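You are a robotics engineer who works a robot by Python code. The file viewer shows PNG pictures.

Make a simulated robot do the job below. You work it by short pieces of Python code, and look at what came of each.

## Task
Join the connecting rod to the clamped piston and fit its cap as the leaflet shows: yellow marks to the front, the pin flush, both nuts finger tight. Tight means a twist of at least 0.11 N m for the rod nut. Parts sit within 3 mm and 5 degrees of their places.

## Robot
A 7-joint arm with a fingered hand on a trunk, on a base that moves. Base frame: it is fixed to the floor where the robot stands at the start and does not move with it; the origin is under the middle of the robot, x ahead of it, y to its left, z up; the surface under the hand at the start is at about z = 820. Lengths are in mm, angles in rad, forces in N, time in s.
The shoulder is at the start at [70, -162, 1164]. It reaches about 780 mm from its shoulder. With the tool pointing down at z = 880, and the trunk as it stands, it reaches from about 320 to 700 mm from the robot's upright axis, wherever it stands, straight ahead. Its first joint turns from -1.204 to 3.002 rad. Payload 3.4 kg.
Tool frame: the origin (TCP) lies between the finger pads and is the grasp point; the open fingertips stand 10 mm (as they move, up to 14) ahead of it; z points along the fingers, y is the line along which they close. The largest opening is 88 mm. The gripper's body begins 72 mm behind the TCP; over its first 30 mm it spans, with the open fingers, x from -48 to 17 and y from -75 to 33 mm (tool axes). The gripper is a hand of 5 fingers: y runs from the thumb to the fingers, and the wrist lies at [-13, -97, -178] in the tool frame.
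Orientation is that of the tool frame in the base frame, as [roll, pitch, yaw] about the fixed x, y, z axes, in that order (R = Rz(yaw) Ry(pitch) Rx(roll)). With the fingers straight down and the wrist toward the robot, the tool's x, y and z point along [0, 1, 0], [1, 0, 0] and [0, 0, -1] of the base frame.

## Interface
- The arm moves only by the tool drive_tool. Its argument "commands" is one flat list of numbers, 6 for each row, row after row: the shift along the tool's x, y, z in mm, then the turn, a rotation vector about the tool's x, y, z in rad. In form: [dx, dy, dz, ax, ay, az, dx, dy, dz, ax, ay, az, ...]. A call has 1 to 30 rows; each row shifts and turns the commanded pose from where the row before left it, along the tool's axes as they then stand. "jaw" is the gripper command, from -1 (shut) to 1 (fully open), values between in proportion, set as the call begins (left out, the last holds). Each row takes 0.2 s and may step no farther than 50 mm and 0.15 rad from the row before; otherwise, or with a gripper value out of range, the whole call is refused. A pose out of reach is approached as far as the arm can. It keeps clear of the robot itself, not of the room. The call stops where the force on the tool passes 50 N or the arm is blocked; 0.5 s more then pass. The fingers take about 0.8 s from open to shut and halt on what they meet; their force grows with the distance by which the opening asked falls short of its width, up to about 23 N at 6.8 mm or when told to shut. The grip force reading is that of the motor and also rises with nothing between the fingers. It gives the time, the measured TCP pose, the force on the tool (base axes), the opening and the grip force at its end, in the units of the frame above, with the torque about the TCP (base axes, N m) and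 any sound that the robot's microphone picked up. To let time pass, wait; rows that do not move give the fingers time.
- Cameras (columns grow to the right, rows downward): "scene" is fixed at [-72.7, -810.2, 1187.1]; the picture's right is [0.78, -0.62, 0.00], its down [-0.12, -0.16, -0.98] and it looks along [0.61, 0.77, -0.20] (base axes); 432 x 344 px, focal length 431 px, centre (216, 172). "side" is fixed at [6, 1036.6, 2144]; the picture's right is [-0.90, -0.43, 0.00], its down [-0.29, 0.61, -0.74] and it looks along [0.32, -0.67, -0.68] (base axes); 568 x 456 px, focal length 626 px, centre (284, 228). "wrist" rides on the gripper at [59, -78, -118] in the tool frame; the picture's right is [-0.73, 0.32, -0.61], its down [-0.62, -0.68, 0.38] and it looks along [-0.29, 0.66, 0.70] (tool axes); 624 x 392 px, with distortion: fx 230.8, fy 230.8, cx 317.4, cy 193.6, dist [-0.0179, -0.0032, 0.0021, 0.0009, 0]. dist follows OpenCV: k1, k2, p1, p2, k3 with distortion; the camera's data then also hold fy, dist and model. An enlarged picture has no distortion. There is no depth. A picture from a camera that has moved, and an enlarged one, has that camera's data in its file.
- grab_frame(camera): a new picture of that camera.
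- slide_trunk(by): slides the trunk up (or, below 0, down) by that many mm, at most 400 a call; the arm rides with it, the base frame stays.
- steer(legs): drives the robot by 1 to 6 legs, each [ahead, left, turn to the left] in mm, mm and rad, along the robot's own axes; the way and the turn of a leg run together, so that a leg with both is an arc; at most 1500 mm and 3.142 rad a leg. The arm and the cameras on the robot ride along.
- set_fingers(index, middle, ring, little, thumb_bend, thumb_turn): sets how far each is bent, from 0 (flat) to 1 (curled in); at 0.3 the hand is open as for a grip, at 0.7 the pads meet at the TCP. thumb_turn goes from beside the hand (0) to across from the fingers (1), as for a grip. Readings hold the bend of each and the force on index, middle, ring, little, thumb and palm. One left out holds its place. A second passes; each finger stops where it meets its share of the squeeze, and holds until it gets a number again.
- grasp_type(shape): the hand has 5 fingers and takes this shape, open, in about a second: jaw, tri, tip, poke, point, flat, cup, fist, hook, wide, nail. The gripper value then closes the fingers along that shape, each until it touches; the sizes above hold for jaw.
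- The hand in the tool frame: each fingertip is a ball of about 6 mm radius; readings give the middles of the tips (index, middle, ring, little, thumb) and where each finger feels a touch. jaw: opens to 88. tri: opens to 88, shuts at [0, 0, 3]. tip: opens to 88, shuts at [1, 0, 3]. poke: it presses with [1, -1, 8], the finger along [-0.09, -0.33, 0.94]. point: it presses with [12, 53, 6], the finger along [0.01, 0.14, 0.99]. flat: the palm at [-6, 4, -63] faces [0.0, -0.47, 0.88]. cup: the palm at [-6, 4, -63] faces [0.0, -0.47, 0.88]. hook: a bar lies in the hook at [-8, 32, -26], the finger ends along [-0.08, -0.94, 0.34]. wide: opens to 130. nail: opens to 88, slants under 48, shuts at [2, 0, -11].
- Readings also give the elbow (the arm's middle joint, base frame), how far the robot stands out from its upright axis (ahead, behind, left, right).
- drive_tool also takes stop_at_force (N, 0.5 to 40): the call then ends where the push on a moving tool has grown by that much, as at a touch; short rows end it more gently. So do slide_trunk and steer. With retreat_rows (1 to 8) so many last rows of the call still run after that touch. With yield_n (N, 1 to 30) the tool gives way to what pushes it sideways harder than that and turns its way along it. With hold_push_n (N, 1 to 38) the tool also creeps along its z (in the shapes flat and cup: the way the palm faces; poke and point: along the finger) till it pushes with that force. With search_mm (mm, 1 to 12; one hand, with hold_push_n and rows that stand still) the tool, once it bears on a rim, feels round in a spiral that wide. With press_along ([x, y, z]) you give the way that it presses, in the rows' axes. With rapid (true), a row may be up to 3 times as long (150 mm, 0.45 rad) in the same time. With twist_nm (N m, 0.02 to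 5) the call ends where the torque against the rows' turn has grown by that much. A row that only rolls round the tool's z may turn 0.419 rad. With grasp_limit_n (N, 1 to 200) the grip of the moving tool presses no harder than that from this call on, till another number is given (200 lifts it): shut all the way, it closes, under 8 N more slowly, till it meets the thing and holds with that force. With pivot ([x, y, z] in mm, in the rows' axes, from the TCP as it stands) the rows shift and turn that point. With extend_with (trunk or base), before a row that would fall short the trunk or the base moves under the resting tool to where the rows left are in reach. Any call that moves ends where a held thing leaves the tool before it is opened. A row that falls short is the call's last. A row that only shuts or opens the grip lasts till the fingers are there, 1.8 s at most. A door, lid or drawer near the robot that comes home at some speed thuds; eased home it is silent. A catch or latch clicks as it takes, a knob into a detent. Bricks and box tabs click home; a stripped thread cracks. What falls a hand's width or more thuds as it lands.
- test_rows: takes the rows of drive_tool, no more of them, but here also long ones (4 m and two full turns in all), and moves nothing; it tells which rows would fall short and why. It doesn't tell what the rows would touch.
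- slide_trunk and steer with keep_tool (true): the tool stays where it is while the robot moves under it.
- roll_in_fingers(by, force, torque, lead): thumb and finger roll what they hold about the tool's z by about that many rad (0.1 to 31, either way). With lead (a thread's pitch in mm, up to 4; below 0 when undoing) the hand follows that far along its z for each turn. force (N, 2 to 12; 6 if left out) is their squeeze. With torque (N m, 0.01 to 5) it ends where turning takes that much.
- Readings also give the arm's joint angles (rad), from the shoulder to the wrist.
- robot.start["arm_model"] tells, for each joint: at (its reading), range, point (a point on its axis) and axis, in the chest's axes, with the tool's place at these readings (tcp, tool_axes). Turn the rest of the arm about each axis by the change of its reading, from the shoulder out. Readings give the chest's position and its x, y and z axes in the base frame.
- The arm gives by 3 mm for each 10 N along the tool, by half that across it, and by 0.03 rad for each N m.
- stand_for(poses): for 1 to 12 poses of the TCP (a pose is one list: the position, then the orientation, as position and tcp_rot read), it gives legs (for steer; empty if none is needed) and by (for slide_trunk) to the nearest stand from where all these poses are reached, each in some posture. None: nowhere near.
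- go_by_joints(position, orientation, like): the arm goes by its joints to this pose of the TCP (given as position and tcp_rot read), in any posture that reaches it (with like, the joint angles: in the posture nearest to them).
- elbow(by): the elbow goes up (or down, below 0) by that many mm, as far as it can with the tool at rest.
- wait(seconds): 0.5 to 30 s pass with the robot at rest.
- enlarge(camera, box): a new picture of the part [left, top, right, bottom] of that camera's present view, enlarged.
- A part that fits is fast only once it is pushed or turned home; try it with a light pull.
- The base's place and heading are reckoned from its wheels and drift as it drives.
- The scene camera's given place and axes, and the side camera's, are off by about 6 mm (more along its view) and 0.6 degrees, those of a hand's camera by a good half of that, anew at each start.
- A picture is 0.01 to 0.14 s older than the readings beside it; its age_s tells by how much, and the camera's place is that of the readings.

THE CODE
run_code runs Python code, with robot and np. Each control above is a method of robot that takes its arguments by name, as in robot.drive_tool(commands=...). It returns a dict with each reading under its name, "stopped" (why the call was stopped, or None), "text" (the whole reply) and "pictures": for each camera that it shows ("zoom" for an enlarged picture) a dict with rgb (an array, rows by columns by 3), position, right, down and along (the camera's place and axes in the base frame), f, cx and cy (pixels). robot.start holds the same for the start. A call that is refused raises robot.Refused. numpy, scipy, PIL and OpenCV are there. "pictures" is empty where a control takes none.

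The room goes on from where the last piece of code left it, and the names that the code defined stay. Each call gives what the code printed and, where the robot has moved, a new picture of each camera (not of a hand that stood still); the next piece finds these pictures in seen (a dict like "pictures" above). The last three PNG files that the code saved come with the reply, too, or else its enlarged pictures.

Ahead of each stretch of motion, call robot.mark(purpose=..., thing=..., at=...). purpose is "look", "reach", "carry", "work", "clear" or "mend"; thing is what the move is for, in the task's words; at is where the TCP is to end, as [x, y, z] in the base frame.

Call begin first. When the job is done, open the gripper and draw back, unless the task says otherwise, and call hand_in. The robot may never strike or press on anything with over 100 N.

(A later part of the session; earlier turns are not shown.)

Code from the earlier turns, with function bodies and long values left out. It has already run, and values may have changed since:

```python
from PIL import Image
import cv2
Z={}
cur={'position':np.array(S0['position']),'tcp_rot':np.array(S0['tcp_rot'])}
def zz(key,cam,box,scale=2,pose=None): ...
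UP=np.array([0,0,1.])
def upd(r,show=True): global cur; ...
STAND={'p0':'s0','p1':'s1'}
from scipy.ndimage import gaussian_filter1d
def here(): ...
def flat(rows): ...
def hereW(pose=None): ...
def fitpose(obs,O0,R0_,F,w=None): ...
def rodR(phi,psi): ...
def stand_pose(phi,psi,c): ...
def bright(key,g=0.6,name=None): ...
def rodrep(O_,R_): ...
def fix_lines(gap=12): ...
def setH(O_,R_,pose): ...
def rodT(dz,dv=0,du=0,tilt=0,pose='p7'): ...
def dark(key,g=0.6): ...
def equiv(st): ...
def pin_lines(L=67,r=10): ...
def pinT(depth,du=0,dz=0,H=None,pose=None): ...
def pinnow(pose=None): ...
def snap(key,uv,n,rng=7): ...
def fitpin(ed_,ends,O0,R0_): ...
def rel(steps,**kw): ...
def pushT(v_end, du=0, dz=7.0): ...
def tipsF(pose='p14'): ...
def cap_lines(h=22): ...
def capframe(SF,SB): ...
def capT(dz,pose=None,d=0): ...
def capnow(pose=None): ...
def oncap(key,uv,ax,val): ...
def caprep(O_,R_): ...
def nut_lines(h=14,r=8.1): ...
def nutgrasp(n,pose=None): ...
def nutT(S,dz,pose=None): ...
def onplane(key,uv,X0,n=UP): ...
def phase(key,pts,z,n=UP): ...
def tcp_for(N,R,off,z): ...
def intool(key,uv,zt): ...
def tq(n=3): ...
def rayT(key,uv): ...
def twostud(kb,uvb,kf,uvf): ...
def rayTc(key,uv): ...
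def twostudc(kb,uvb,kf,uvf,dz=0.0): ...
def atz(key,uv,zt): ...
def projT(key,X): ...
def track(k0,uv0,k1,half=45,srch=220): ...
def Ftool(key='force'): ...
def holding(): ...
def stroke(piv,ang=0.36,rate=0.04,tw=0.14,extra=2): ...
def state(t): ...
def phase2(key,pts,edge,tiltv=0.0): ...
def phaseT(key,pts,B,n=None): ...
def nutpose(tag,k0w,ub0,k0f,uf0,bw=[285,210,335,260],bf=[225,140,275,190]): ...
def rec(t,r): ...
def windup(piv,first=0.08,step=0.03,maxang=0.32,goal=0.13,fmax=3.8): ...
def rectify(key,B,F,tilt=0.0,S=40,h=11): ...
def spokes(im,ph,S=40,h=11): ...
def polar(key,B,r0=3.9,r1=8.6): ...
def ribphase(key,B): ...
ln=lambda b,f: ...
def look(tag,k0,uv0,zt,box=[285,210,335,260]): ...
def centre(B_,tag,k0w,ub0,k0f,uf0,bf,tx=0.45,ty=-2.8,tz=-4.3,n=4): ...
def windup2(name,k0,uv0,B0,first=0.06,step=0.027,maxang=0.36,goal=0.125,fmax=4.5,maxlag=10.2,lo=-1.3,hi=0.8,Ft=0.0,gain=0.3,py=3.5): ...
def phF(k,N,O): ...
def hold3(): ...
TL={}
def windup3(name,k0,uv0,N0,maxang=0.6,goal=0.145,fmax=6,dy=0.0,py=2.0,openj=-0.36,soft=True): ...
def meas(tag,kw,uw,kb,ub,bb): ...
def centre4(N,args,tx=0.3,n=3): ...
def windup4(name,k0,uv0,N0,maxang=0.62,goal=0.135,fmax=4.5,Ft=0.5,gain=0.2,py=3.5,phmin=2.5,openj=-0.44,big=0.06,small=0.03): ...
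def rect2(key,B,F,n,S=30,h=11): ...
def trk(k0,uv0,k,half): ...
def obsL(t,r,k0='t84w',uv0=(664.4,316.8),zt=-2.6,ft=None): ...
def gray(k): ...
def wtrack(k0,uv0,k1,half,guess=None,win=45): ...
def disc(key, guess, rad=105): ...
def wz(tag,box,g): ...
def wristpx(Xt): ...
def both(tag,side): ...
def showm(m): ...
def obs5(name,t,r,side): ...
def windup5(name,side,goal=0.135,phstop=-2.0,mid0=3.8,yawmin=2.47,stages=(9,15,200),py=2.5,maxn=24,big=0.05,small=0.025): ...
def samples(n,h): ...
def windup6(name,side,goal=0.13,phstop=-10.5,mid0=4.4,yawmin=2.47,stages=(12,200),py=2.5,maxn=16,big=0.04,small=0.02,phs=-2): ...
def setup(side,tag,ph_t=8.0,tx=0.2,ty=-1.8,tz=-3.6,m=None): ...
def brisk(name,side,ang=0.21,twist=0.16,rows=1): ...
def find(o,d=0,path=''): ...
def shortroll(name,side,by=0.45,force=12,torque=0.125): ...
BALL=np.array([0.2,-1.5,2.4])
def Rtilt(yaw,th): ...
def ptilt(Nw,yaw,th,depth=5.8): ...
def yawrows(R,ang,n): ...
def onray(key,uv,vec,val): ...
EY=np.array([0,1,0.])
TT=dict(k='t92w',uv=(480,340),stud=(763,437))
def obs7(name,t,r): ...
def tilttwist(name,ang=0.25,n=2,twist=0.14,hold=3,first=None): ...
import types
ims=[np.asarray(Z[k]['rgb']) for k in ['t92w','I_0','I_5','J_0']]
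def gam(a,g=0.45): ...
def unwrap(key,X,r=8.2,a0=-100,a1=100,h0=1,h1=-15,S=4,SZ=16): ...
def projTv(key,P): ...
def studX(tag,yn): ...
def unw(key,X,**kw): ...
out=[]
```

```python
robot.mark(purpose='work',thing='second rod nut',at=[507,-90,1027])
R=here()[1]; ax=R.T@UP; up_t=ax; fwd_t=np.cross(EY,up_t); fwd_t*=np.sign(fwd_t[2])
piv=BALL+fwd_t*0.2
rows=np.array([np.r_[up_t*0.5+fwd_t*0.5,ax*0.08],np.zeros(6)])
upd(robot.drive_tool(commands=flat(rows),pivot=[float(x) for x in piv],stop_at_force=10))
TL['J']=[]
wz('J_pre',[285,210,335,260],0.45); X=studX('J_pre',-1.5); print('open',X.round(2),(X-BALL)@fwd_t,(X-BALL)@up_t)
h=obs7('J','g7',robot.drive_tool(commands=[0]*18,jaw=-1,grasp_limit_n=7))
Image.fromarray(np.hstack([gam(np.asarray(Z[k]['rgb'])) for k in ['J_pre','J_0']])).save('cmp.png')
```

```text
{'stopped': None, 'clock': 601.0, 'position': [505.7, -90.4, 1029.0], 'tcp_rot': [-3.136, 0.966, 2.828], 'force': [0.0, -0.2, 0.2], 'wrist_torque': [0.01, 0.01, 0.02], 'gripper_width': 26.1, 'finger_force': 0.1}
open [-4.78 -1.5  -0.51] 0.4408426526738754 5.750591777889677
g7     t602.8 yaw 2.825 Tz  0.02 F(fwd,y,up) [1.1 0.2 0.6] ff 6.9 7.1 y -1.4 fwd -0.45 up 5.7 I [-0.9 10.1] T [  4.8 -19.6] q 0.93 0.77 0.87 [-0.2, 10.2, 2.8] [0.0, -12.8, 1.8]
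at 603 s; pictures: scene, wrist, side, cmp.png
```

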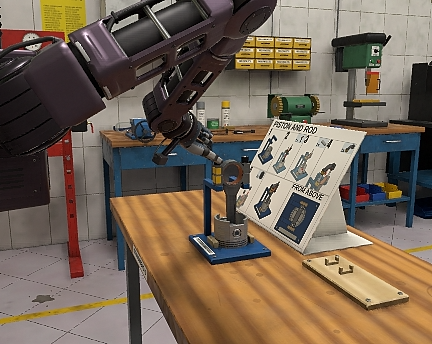

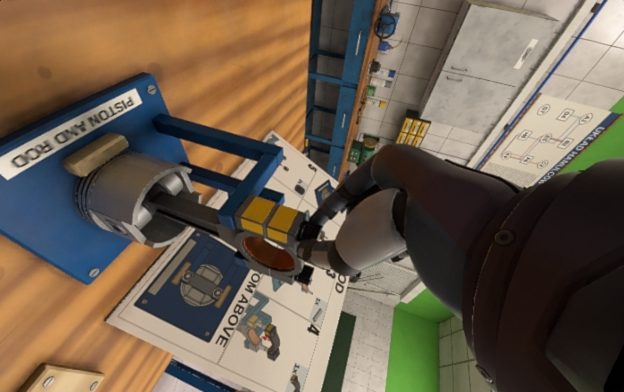

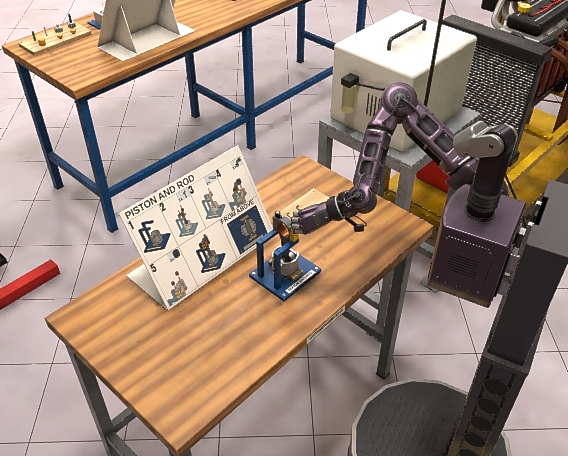

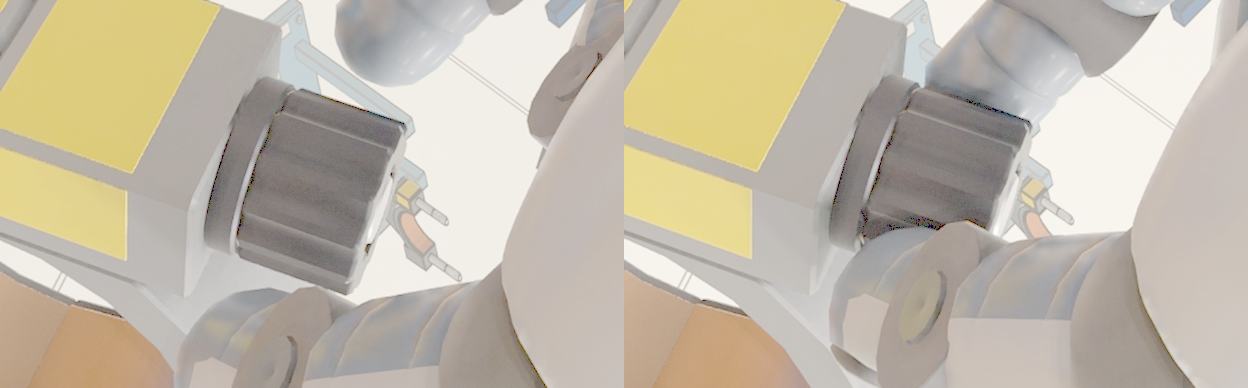

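```python
tilttwist('J',ang=0.296,n=2,twist=0.16,hold=3)
```

```text
g200   t603.7 yaw 2.825 Tz  0.05 F(fwd,y,up) [ 1.3 -0.  -0.2] ff 21.0 21.4 y -1.0 fwd -1.69 up 5.8 I [-1.   9.8] T [  5.  -17.6] q 0.90 0.81 0.87 [0.6, 9.7, 2.9] [0.0, -12.8, 1.8] 
twist  t604.5 yaw 2.541 Tz  0.10 F(fwd,y,up) [ 4.9  0.9 -0.1] ff 21.4 20.7 y -0.3 fwd -4.12 up 5.9 I [-1.5 10.3] T [  4.1 -16.6] q 0.91 0.84 0.85 [0.6, 9.7, 2.9] [-0.9, -11.8, 2.6] 
opened clk 606.7 stop None Tz 0.02 Ft [ 0.4 -0.1 -0.7] yaw 2.542 ff 0.0 0.0 tips [0.5, 19.8, 4.4] [0.3, -19.1, 1.8] touch None None
at 607 s; pictures: scene, wrist, side, seq.png
```

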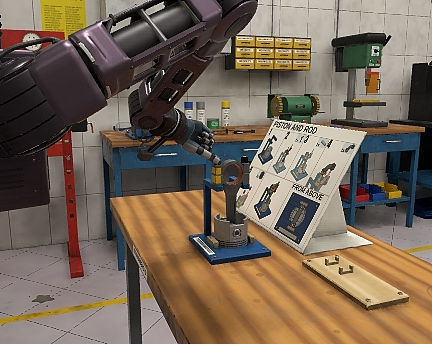

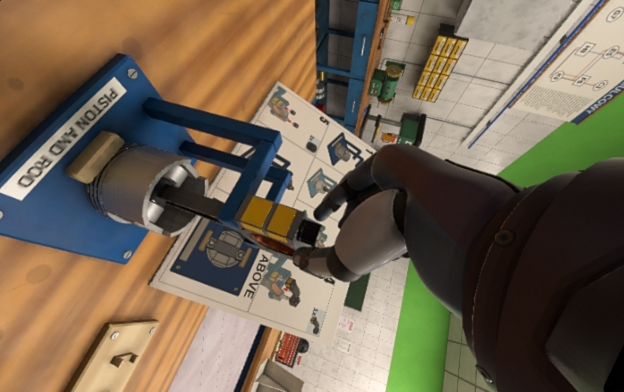

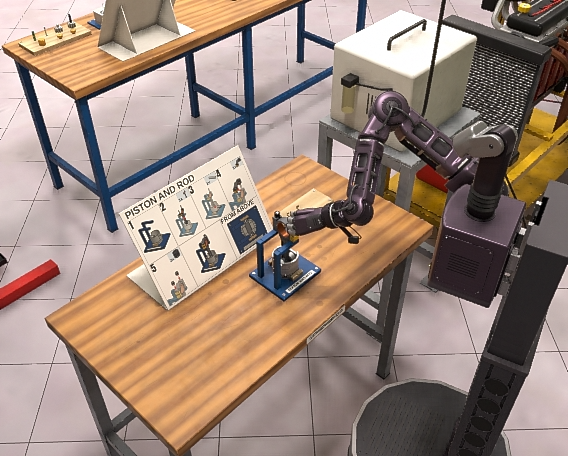

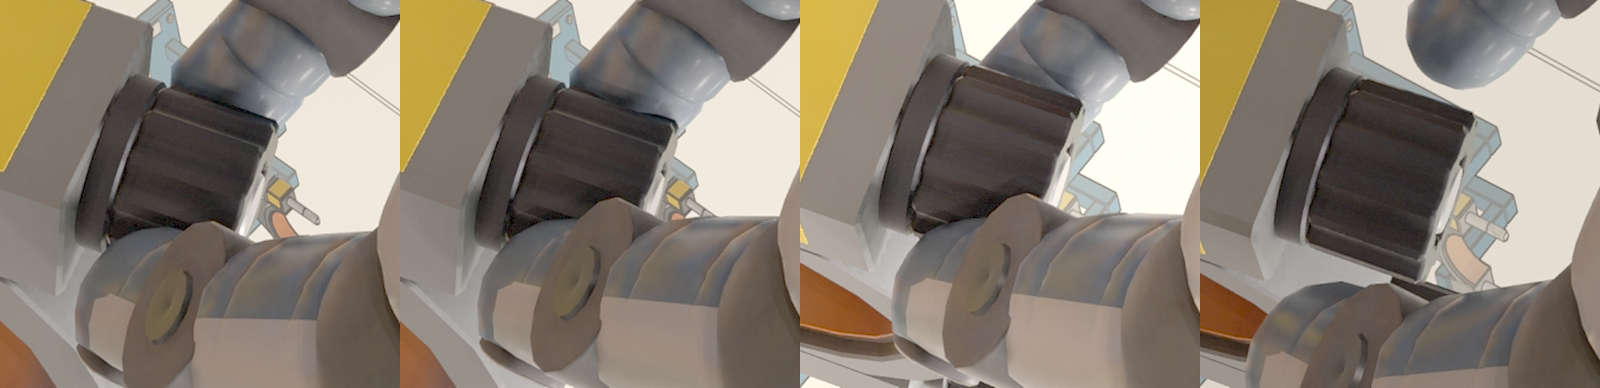

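```python
def unwshow(keys,name='unw.png',a0=-70,a1=110):
    out=[]
    for k,yn in keys:
        X=studX(k,yn); print(k,X.round(2))
        g=unw(k,X,a0=a0,a1=a1,S=6,SZ=12)
        lo,hi=np.percentile(g[30:130,300:600],[1,99]); g=np.clip(40+160*(g-lo)/(hi-lo),0,255).astype(np.uint8); g=cv2.cvtColor(g,cv2.COLOR_GRAY2RGB)
        for a in range(a0,a1,10): cv2.line(g,((a-a0)*6,0),((a-a0)*6,14 if a%30 else 30),(255,0,0),1)
        out.append(g)
    Image.fromarray(np.vstack(out)).save(name)
unwshow([('t92w',-2.5),('J_pre',-1.8),('J_1',-1.0),('J_2',-0.3),('J_open',-1.3)])
STAND['p94']='s2'
zz('b94s','scene',[205,140,262,195],3,'p94'); zz('b94d','side',[262,195,312,250],2,'p94')
print(cur)
```

```text
t92w [-4.08 -2.5  -1.67]
J_pre [-4.54 -1.8  -0.95]
J_1 [-3.56 -1.   -2.32]
J_2 [-2.23 -0.3  -4.36]
J_open [-2.68 -1.3  -3.45]
{'stopped': None, 'text': "clock: 606.7\nposition: [507.3, -89.8, 1028.1]\ntcp_rot: [-3.13, 0.96, 2.542]\nforce: [-0.7, 0.4, 0.1]\nwrist_torque: [0.0, 0.01, 0.02]\ngripper_width: 25.6\nfinger_force: 0.0\nshape: tip\nbend: [0.57, 0.93, 0.95, 0.97, 0.58, 1.0]\nfinger forces: [0.0, 0.1, 0.0, 0.0, 0.0, 0.1]\nfingertips: [[0.5, 19.8, 4.4], [-8.3, -4.6, -39.8], [-21.0, -6.6, -46.2], [-29.1, -6.6, -53.7], [0.3, -19.1, 1.8]]\njoint angles: [2.098, 0.129, -2.159, 2.175, 0.632, -1.312, 1.035]\nelbow: [347.2, -300.1, 1303.4]\njoints allow a turn about the tool's z of: [0.349, -2.094]\ntrunk travel left (down, up): [-647.0, 293.0]\nrobot x, y, heading: [9.6, -99.9, -0.051]\nstands out: [516.0, 261.0, 261.0, 261.0]\nchest position: [11.7, -101.8, 1160.4]\nchest axes: [[0.9987, -0.0519, -0.0008], [0.0519, 0.9987, 0.0008], [0.0007, -0.0008, 1.0]]", 'clock': 606.7, 'position': [507.3, -89.8, 1028.1], 'tcp_rot': [-3.13, 0.96, 2.542], 'force': [-0.7, 0.4, 0.1], 'wrist_torque':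 [0.0, 0.01, 0.02], 'gripper_width': 25.6, 'finger_force': 0.0, 'shape': 'tip', 'bend': [0.57, 0.93, 0.95, 0.97, 0.58, 1.0], 'finger forces': [0.0, 0.1, 0.0, 0.0, 0.0, 0.1], 'fingertips': [[0.5, 19.8, 4.4], [-8.3, -4.6, -39.8], [-21.0, -6.6, -46.2], [-29.1, -6.6, -53.7], [0.3, -19.1, 1.8]], 'joint angles': [2.098, 0.129, -2.159, 2.175, 0.632, -1.312, 1.035], 'elbow': [347.2, -300.1, 1303.4], "joints allow a turn about the tool's z of": [0.349, -2.094], 'trunk travel left (down, up)': [-647.0, 293.0], 'robot x, y, heading': [9.6, -99.9, -0.051], 'stands out': [516.0, 261.0, 261.0, 261.0], 'chest position': [11.7, -101.8, 1160.4], 'chest axes': [[0.9987, -0.0519, -0.0008], [0.0519, 0.9987, 0.0008], [0.0007, -0.0008, 1.0]]}
at 607 s; pictures: unw.png, b94s.png, b94d.png
```

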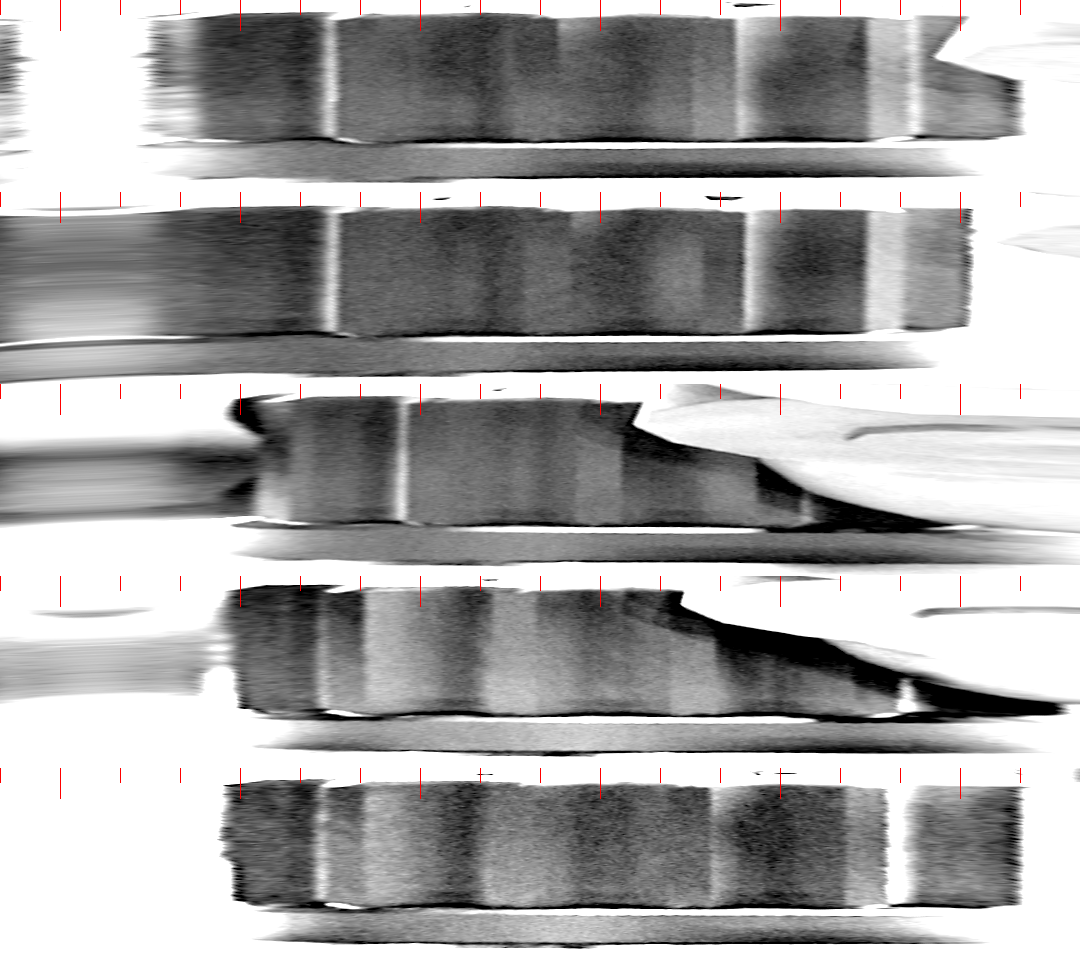

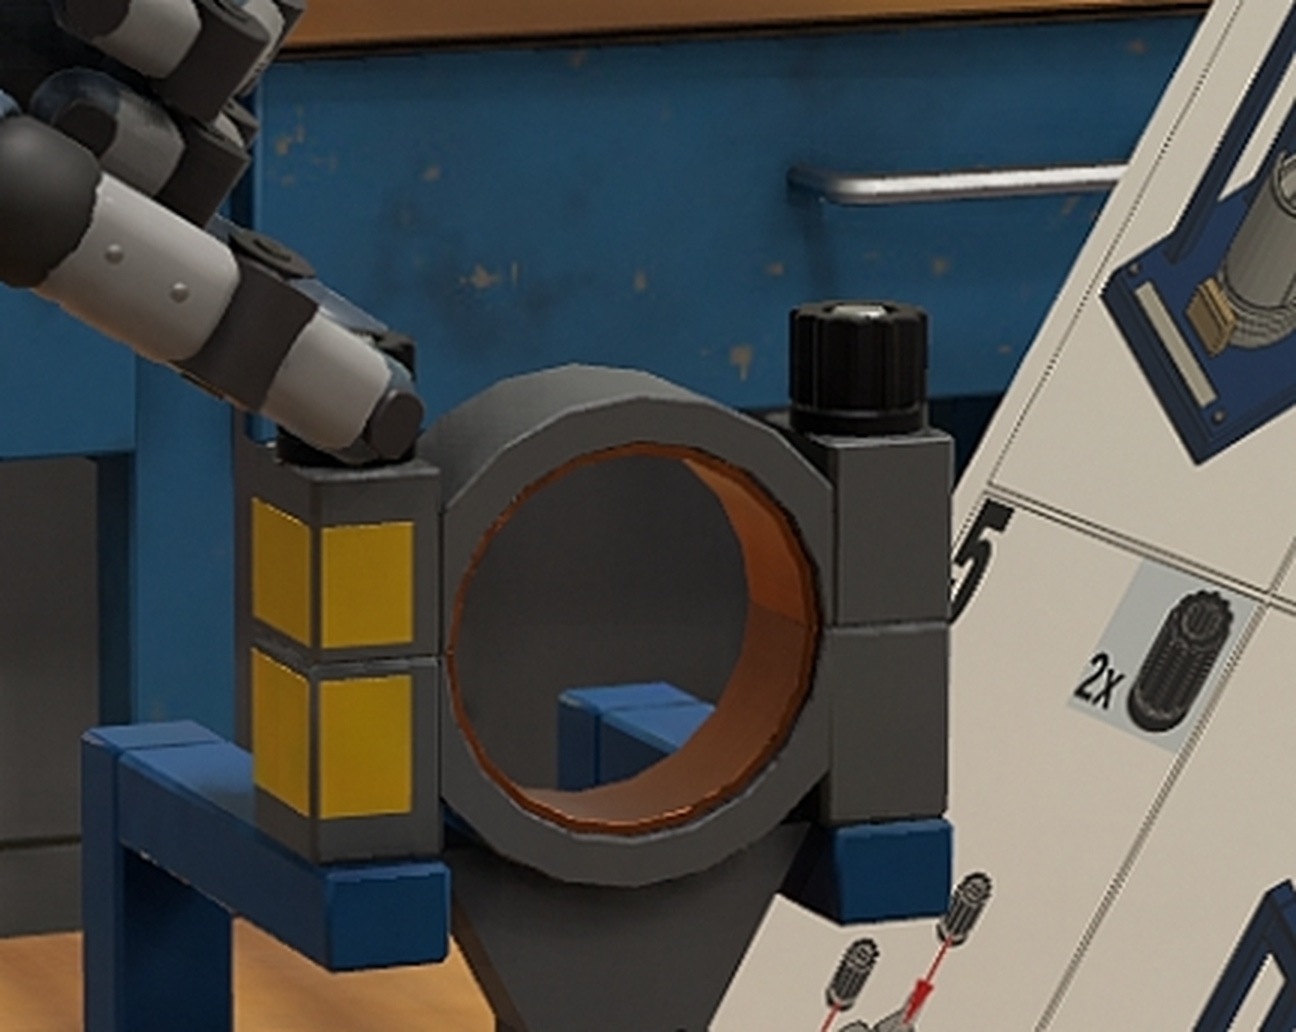

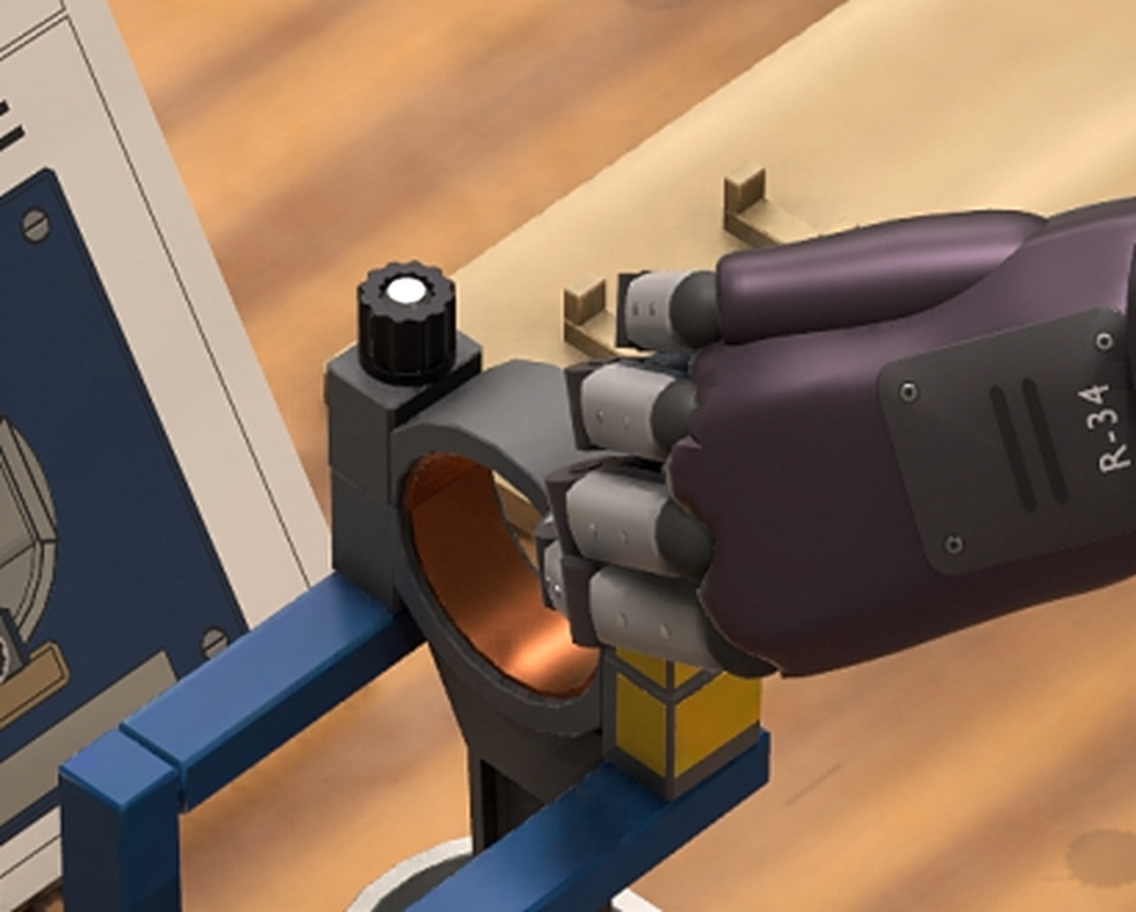

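```python
def crop(k,c=None,w=150,h=130,s=2.6,g=0.5,top=110):
    a=np.asarray(Z[k]['rgb']).astype(np.float32)
    if c is None:
        uv,q=wtrack(TT['k'],TT['uv'],k,55,win=70); c=((uv[0]+110)/2,(uv[1]+30)/2)
    M=np.array([[s,0,-(c[0]-w)*s+0],[0,s,-(c[1]-h)*s]],np.float32)
    a=cv2.GaussianBlur(a,(0,0),0.8)
    o=cv2.warpAffine(a,M,(int(2*w*s),int(2*h*s)),flags=cv2.INTER_CUBIC)
    o=np.clip(255*(np.clip(o,0,None)/top)**g,0,255).astype(np.uint8)
    cv2.putText(o,k,(10,30),cv2.FONT_HERSHEY_SIMPLEX,1,(255,0,0),2)
    return o
ims=[crop(k,w=115,h=115,s=2.2,g=0.9) for k in ['J_pre','J_0','J_1','J_2','J_open','J_open']]
Image.fromarray(np.vstack([np.hstack(ims[:3]),np.hstack(ims[3:])])).save('cmpJ.png')
ims=[crop(k,w=115,h=115,s=2.2,g=0.9) for k in ['t92w','I_0','I_1','I_2','I_5','I_open']]
Image.fromarray(np.vstack([np.hstack(ims[:3]),np.hstack(ims[3:])])).save('cmpI.png')
```

```text
at 607 s; pictures: cmpJ.png, cmpI.png
```

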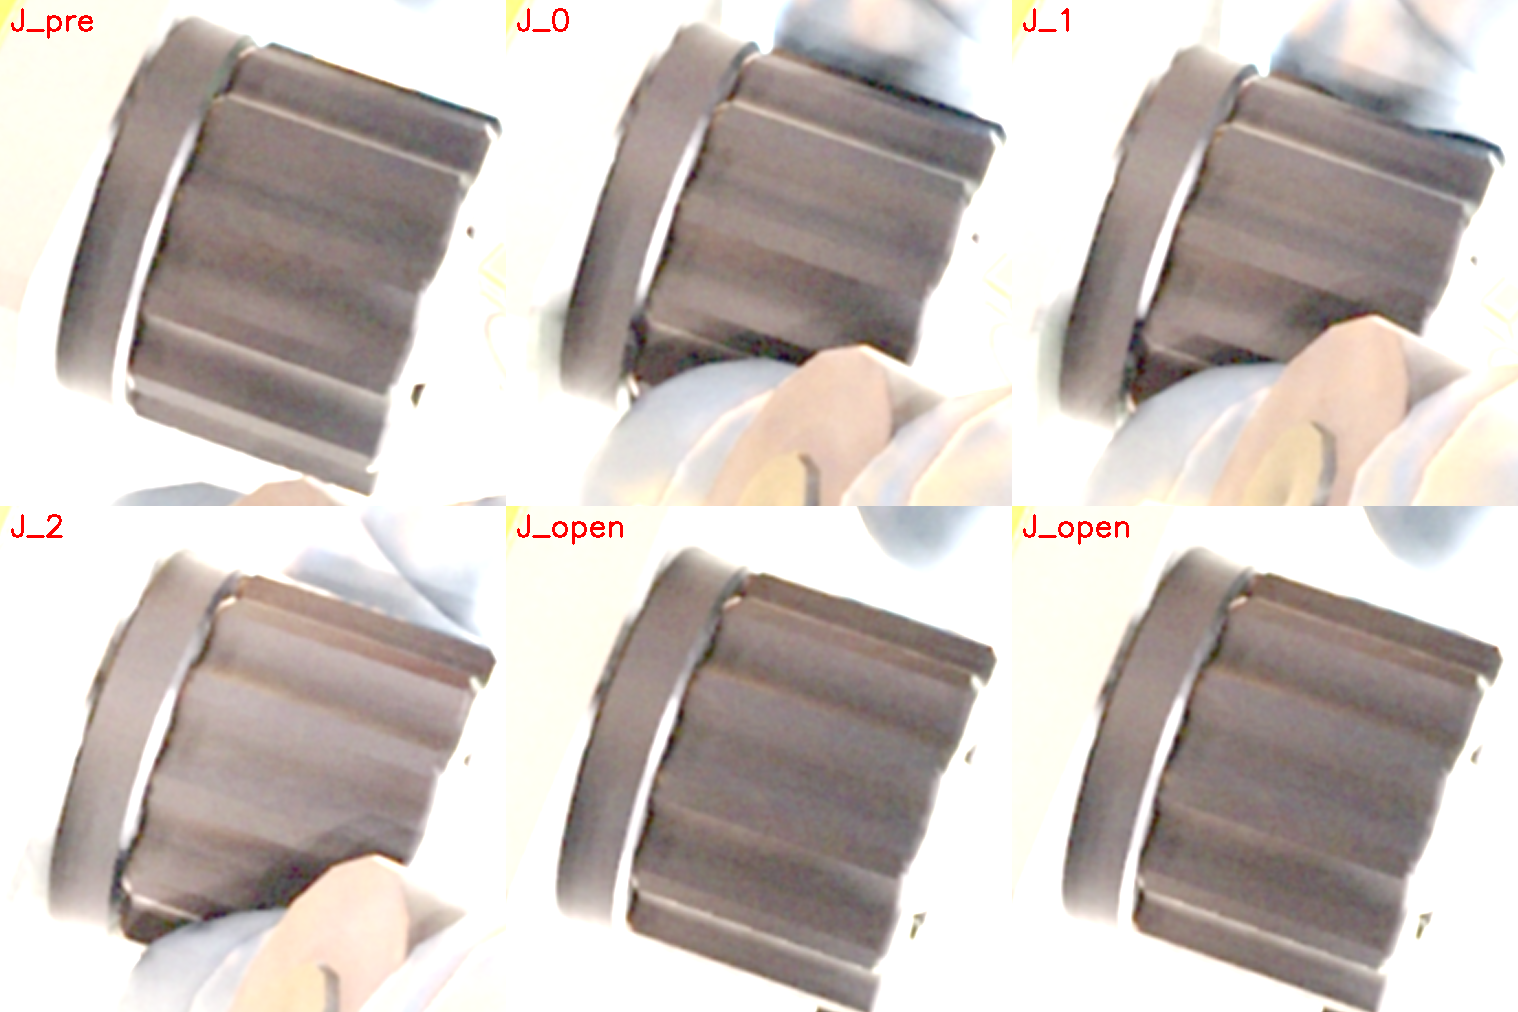

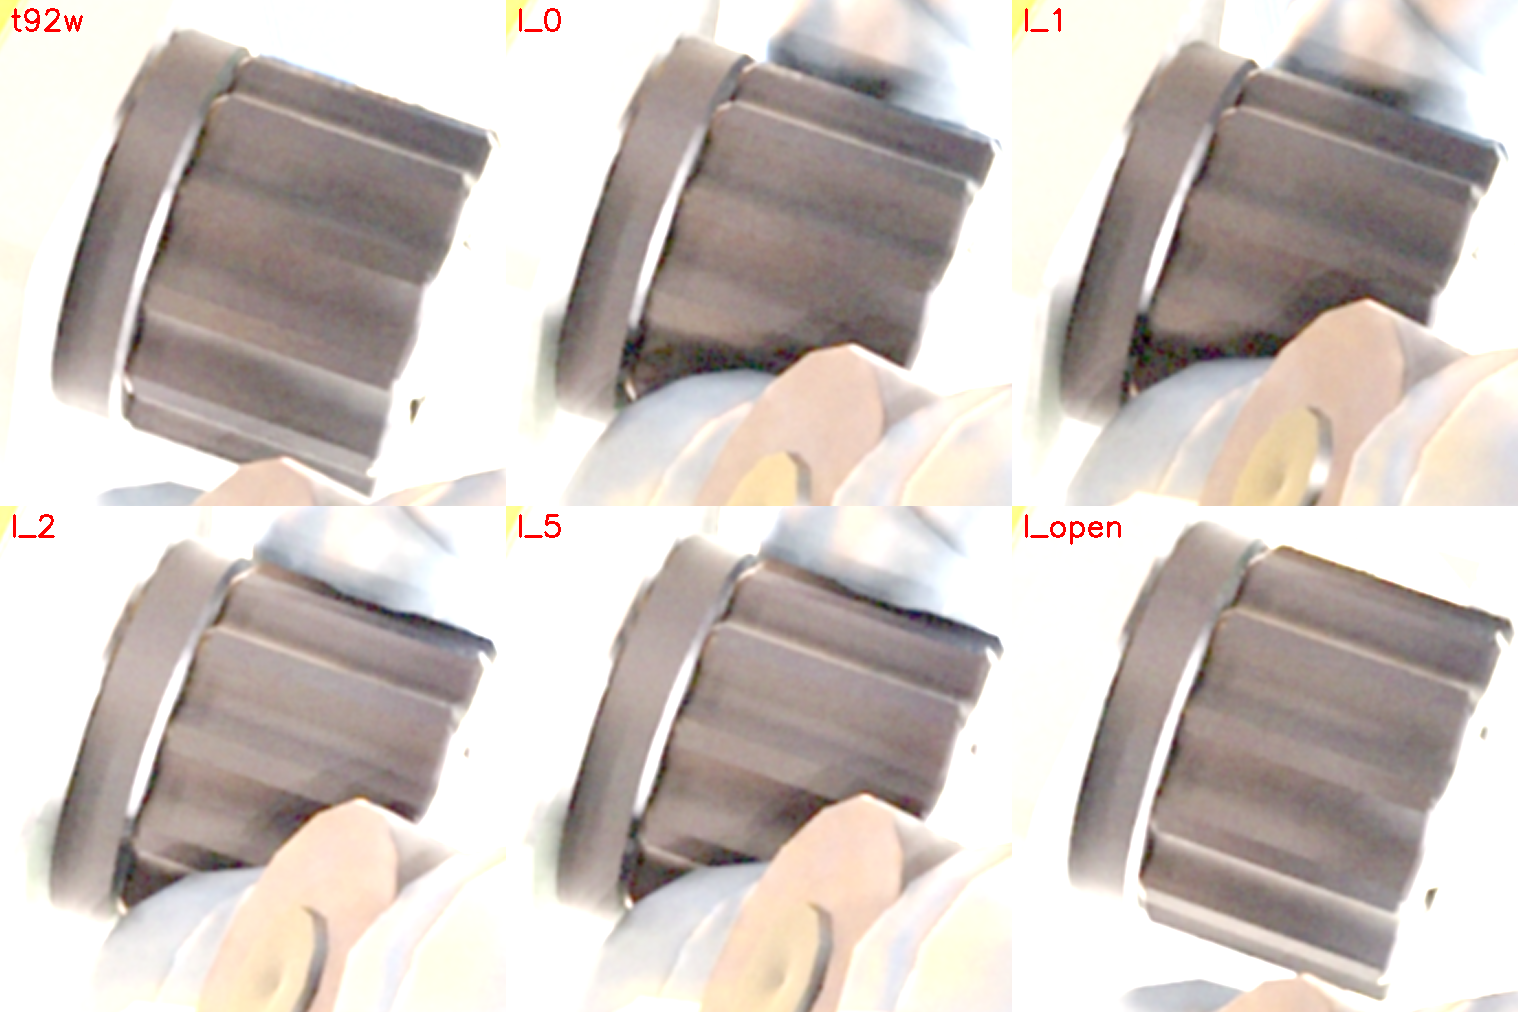

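```python
def axes_t(key):
    R=Z[key]['tcp'][1]; up_t=R.T@UP; fwd_t=np.cross(EY,up_t); fwd_t*=np.sign(fwd_t[2]); fwd_t/=np.linalg.norm(fwd_t)
    return fwd_t,np.cross(up_t,fwd_t),up_t
def binm(k,th=None):
    a=cv2.GaussianBlur(np.asarray(Z[k]['rgb']).astype(np.float32).mean(2),(0,0),1.0)
    return a
for k in ['t92w','J_pre','J_1','J_open']:
    a=binm(k); print(k,np.percentile(a,[2,10,20,30,50]).round(0))
ims=[]
for k in ['t92w','I_5','J_1','J_2']:
    a=binm(k); ims.append(np.clip((a-55)*8,0,255).astype(np.uint8))
Image.fromarray(np.vstack([np.hstack(ims[:2]),np.hstack(ims[2:])])).save('cmp.png')
```

```text
t92w [ 47.  67.  93. 111. 132.]
J_pre [ 46.  63.  89.  99. 129.]
J_1 [ 48.  77.  96. 105. 137.]
J_open [ 44.  58.  85.  97. 129.]
at 607 s; pictures: cmp.png
```

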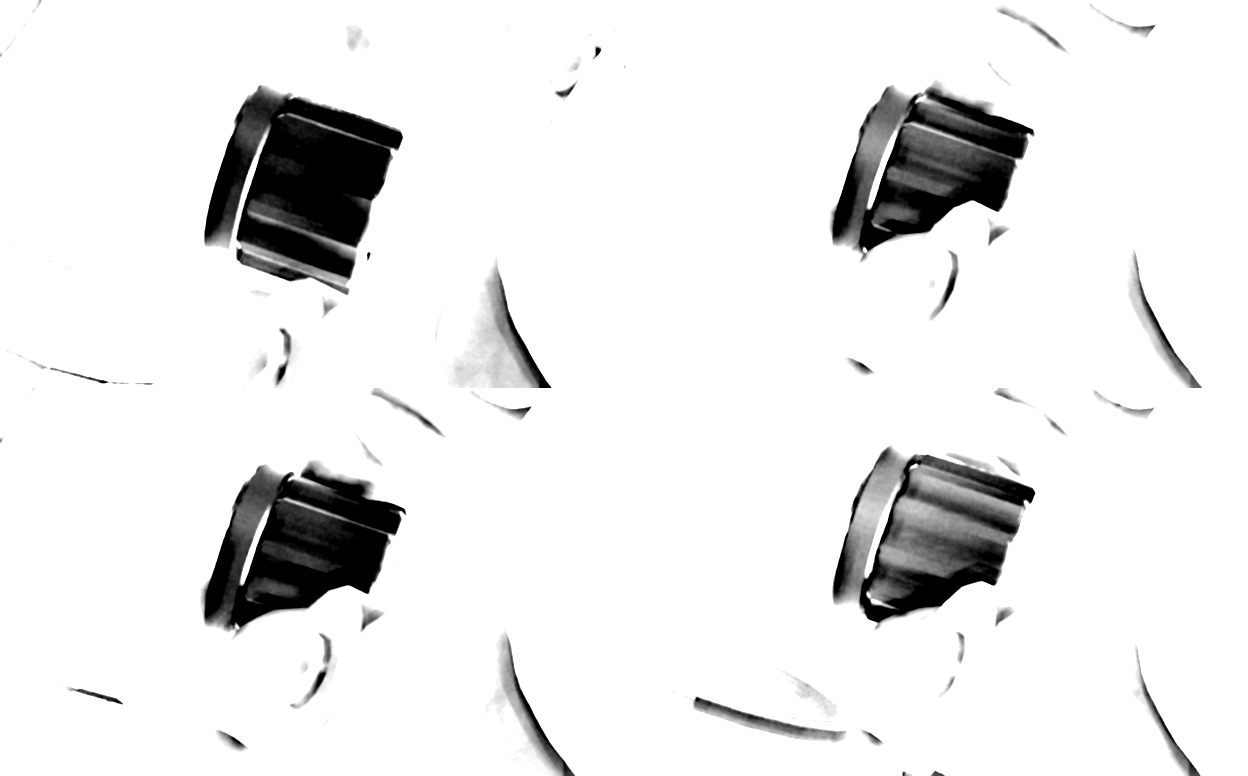

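```python
def ctrack(k,k0='t92w',box=(228,72,290,150),win=None):
    a=np.clip(binm(k0),0,None); b=binm(k)
    def nrm(x):
        lo=np.percentile(x,3); return np.clip(x/lo,1.3,2.2).astype(np.float32)
    a=nrm(a); b=nrm(b); t=a[box[1]:box[3],box[0]:box[2]]
    m=cv2.matchTemplate(b,t,cv2.TM_CCOEFF_NORMED); w=win or 70
    mask=np.zeros(m.shape,np.uint8); mask[max(box[1]-w,0):box[1]+w,max(box[0]-w,0):box[0]+w]=1
    _,v,_,(i,j)=cv2.minMaxLoc(m,mask); sub=lambda l,c,r_: 0.5*(l-r_)/(l-2*c+r_)
    di=sub(m[j,i-1],m[j,i],m[j,i+1]); dj=sub(m[j-1,i],m[j,i],m[j+1,i]) if j>0 else 0
    return np.array([i+di-box[0],j+dj-box[1]]),round(v,2)
def studC(k,yn):
    d,q=ctrack(k); return onray(k,np.array(TT['stud'])+2*d,EY,yn),d,q
Z['J0old']=None
for k in ['t92w','I_0','I_1','I_2','I_3','I_4','I_5','I_open','J_pre','J_0','J_1','J_2','J_open']:
    X,d,q=studC(k,-1.3); f_,l_,u_=axes_t(k)
    d2,q2=ctrack(k,box=(192,205,232,258))
    print('%-7s'%k,d.round(1),q,d2.round(1),q2,X.round(2),'fwd %.2f up %.2f'%((X-BALL)@f_,(X-BALL)@u_),Z[k]['tcp'][0])
del Z['J0old']
def unwshow(keys,name='unw.png',a0=-50,a1=110):
    out=[]
    for k,yn in keys:
        X=studC(k,yn)[0]
        g=unw(k,X,a0=a0,a1=a1,S=8,SZ=10,r=8.1)
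        lo,hi=np.percentile(g[30:100,250:650],[1,99]); g=np.clip(40+160*(g-lo)/(hi-lo),0,255).astype(np.uint8); g=cv2.cvtColor(g,cv2.COLOR_GRAY2RGB)
        for a in range(a0,a1,10): cv2.line(g,((a-a0)*8,0),((a-a0)*8,14 if a%30 else 30),(255,0,0),1)
        cv2.putText(g,k,(5,150),cv2.FONT_HERSHEY_SIMPLEX,0.7,(255,0,0),2)
        out.append(g)
    Image.fromarray(np.vstack(out)).save(name)
unwshow([(k,-1.3) for k in ['t92w','I_1','I_5','I_open','J_pre','J_1','J_2','J_open']])
```

```text
t92w    [ 0. -0.] 1.0 [-0.  0.] 1.0 [-5.04 -1.3   0.08] fwd 1.09 up 5.62 [ 505.6  -89.4 1027.5]
I_0     [ 0.1 -6.1] 0.99 [-8.3 -3.1] 0.94 [-4.31 -1.3  -0.79] fwd -0.04 up 5.53 [ 505.9  -89.9 1027.6]
I_1     [-0.1 -4. ] 0.99 [-8.6 -0.6] 0.94 [-4.41 -1.3  -0.68] fwd 0.11 up 5.55 [ 505.8  -89.5 1027.6]
I_2     [4.  1.6] 0.96 [-6.5  2.9] 0.88 [-4.94 -1.3  -1.22] fwd -0.05 up 6.28 [ 507.6  -88.5 1026.7]
I_3     [5. 1.] 0.96 [-3.8  2.2] 0.88 [-4.78 -1.3  -1.72] fwd -0.56 up 6.44 [ 507.5  -88.6 1026.7]
I_4     [ 4.7 -0.4] 0.96 [-4.8  1.4] 0.89 [-4.62 -1.3  -1.85] fwd -0.76 up 6.38 [ 507.5  -88.7 1026.7]
I_5     [ 4.7 -0.3] 0.96 [-4.8  1.3] 0.89 [-4.67 -1.3  -2.13] fwd -0.95 up 6.58 [ 507.5  -88.7 1026.7]
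I_open  [ 5.5 -3.4] 0.97 [ 5.8 -4. ] 0.99 [-5.02 -1.3  -1.7 ] fwd -0.40 up 6.63 [ 507.2  -89.  1026.9]
J_pre   [-1.  -5.4] 0.98 [-0.2 -7.7] 0.99 [-4.53 -1.3  -0.86] fwd 0.01 up 5.75 [ 505.7  -90.4 1029. ]
J_0     [ 0.7 -8.5] 0.98 [-1.2 -9.1] 0.92 [-4.13 -1.3  -1.37] fwd -0.64 up 5.71 [ 506.   -90.6 1028.9]
J_1     [ 0.8 -8.8] 0.98 [-7. -8.] 0.9 [-4.01 -1.3  -1.64] fwd -0.92 up 5.76 [ 506.   -90.6 1028.9]
J_2     [  4.5 -28.8] 0.94 [  2.7 -27.9] 0.91 [-2.1  -1.3  -4.79] fwd -4.56 up 6.01 [ 508.9  -91.  1028.1]
J_open  [ -0.9 -14.1] 0.95 [  0.1 -17.5] 0.99 [-3.34 -1.3  -2.41] fwd -1.91 up 5.66 [ 507.3  -89.8 1028.1]
at 607 s; pictures: unw.png
```

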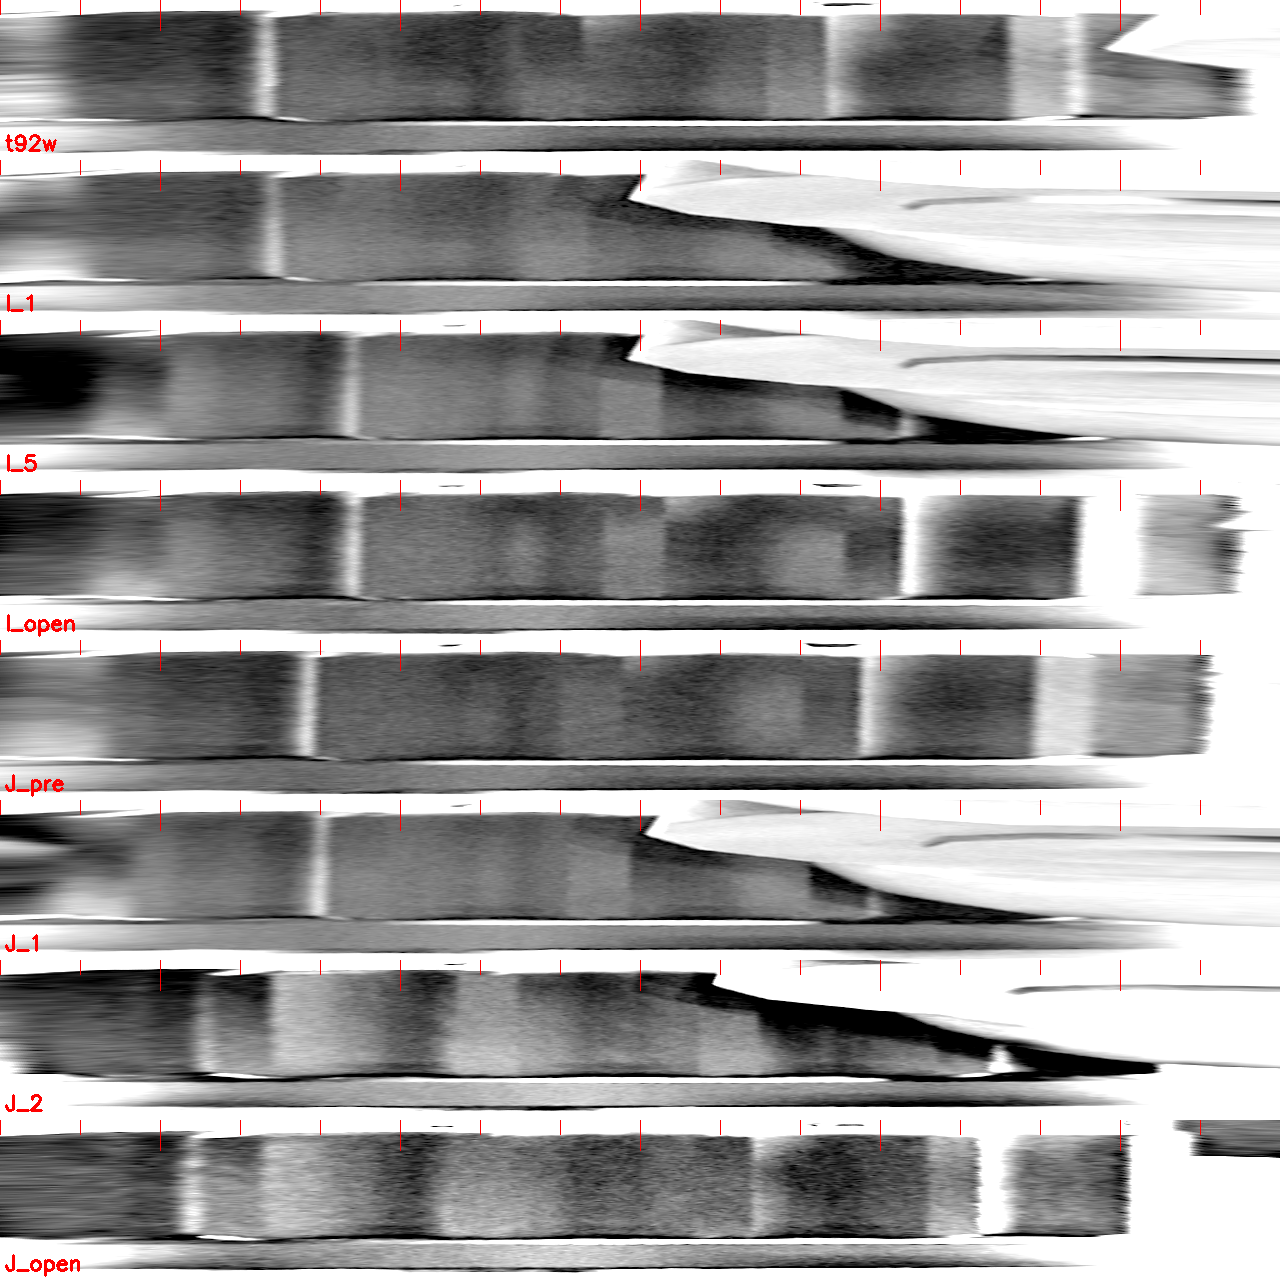

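```python
def profile(k,yn=-1.3,a0=-45,a1=25):
    X=studC(k,yn)[0]; g=unw(k,X,a0=a0,a1=a1,S=8,SZ=4,r=8.1,h0=-2,h1=-9); return g.mean(0)
def ribph(k,guess):
    # tool phase from the highlight on a rib's flank (t92w: -16.9 deg = phase 9)
    p=profile(k); a=-45+np.arange(len(p))/8; hp=gaussian_filter1d(p,4)-gaussian_filter1d(p,30)
    e=-16.9+(9-guess); e=(e+28)%30-28
    m=np.abs(a-e)<5; i=np.argmax(np.where(m,hp,-1e9)); ph=9-(a[i]+16.9); ph=(ph-guess+15)%30-15+guess
    return round(ph,1),round(hp[i],1)
for k,g in [('t92w',9),('I_1',8),('I_5',-1),('I_open',-1),('J_pre',4),('J_1',3),('J_2',-12),('J_open',-12)]: print(k,ribph(k,g))
def obs8(name,t,r,phg):
    if r is not None: upd(r,show=False)
    H=TL.setdefault(name,[]); tag='%s_%d'%(name,len(H)); f=cur['finger forces']; tp=cur['fingertips']; R=here()[1]
    wz(tag,[285,210,335,260],0.45); f_,l_,u_=axes_t(tag)
    X,d,q=studC(tag,-1.3); F=np.array(cur['force']); ph=ribph(tag,phg)
    m=dict(t=t,tag=tag,fwd=(X-BALL)@f_,up=(X-BALL)@u_,X=X,Tz=cur['wrist_torque'][2],F=np.array([F@(R@f_),F@R[:,1],F[2]]).round(1),ff=(f[0],f[4]),cur=dict(cur),yaw=cur['tcp_rot'][2]%(2*np.pi),ph=ph[0]); H.append(m)
    print('%-6s t%.1f yaw %.3f Tz %5.2f F(fwd,y,up) %s ff %.1f %.1f app.fwd %.2f up %.1f ph %s q %.2f'%(t,cur['clock'],m['yaw'],m['Tz'],m['F'],f[0],f[4],m['fwd'],m['up'],ph,q),tp[0],tp[4],cur['position'],cur['stopped'] or '')
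    return m
robot.mark(purpose='work',thing='second rod nut',at=[506,-90,1028])
R=here()[1]; ax=R.T@UP; f_,l_,u_=axes_t('J_open'); hJ=TL['J'][1]
piv=hJ['X']-ax*hJ['up']
rows=np.array([np.r_[-f_*0.3,ax*0.148],np.r_[-f_*0.3,ax*0.148],np.zeros(6)])
TL['K']=[]
h=obs8('K','open',robot.drive_tool(commands=flat(rows),pivot=[float(x) for x in piv],stop_at_force=10),4)
Image.fromarray(np.hstack([gam(np.asarray(Z[k]['rgb'])) for k in ['J_pre','K_0']])).save('cmp.png')
```

```text
t92w (np.float64(8.9), np.float32(17.9))
I_1 (np.float64(8.0), np.float32(13.4))
I_5 (np.float64(-1.8), np.float32(12.8))
I_open (np.float64(-2.0), np.float32(14.1))
J_pre (np.float64(3.7), np.float32(18.9))
J_1 (np.float64(2.2), np.float32(16.4))
J_2 (np.float64(-13.5), np.float32(6.0))
J_open (np.float64(-11.9), np.float32(7.5))
open   t607.7 yaw 2.843 Tz  0.02 F(fwd,y,up) [ 0.6 -0.6  0.8] ff 0.0 0.1 app.fwd -1.51 up 5.1 ph (np.float64(3.4), np.float32(18.3)) q 0.98 [0.5, 19.8, 4.4] [0.3, -19.1, 1.8] [505.0, -90.5, 1028.6]
at 608 s; pictures: scene, wrist, side, cmp.png
```

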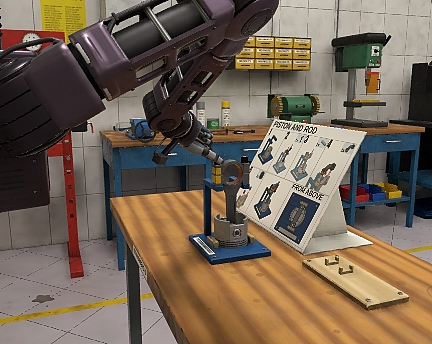

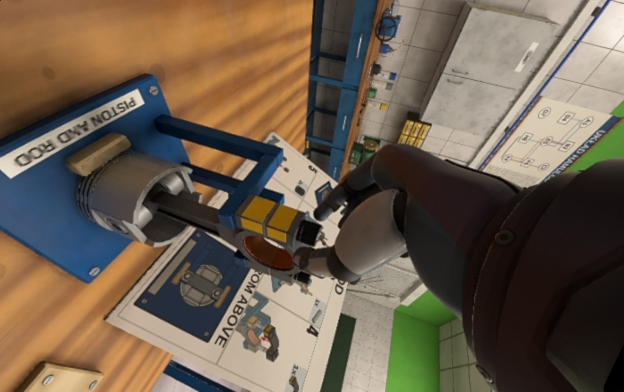

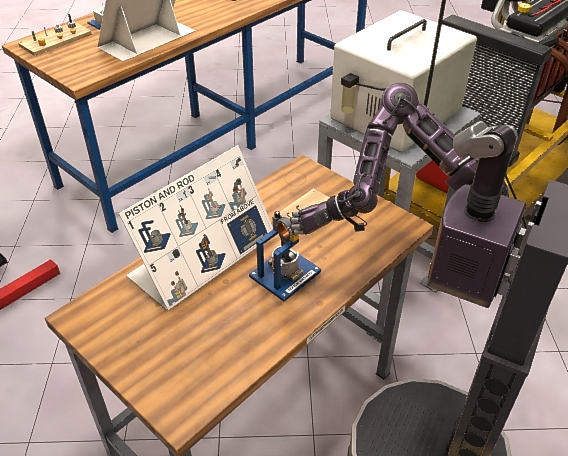

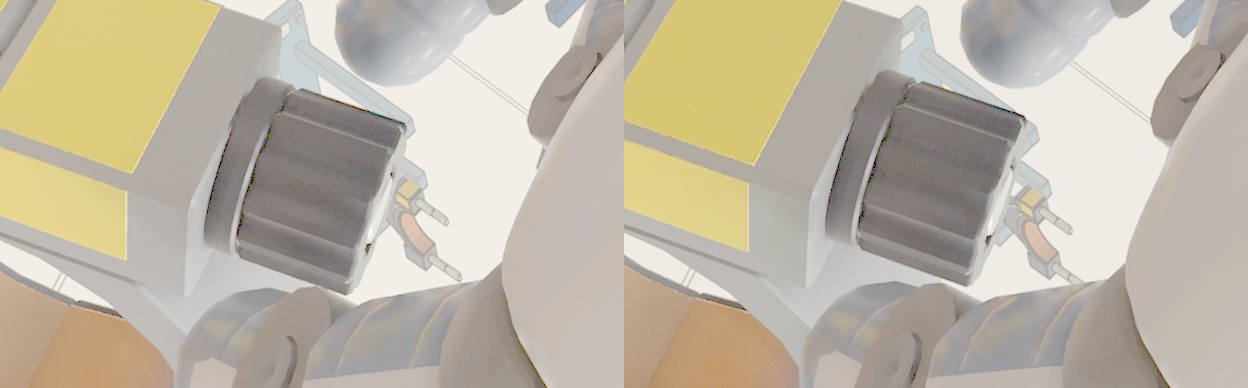

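```python
f_,l_,u_=axes_t('K_0')
h=obs8('K','g7',robot.drive_tool(commands=flat(np.array([np.r_[-f_*0.4-u_*0.4,0,0,0],np.zeros(6),np.zeros(6)])),jaw=-1,grasp_limit_n=7),3)
Image.fromarray(np.hstack([gam(np.asarray(Z[k]['rgb'])) for k in ['I_0','K_1']])).save('cmp.png')
```

```text
g7     t609.2 yaw 2.838 Tz -0.02 F(fwd,y,up) [0.6 0.4 1. ] ff 7.0 6.3 app.fwd -0.79 up 5.2 ph (np.float64(2.7), np.float32(15.9)) q 0.98 [1.0, 9.6, 2.7] [-0.1, -13.0, 2.1] [505.3, -90.2, 1028.4]
at 609 s; pictures: scene, wrist, side, cmp.png
```

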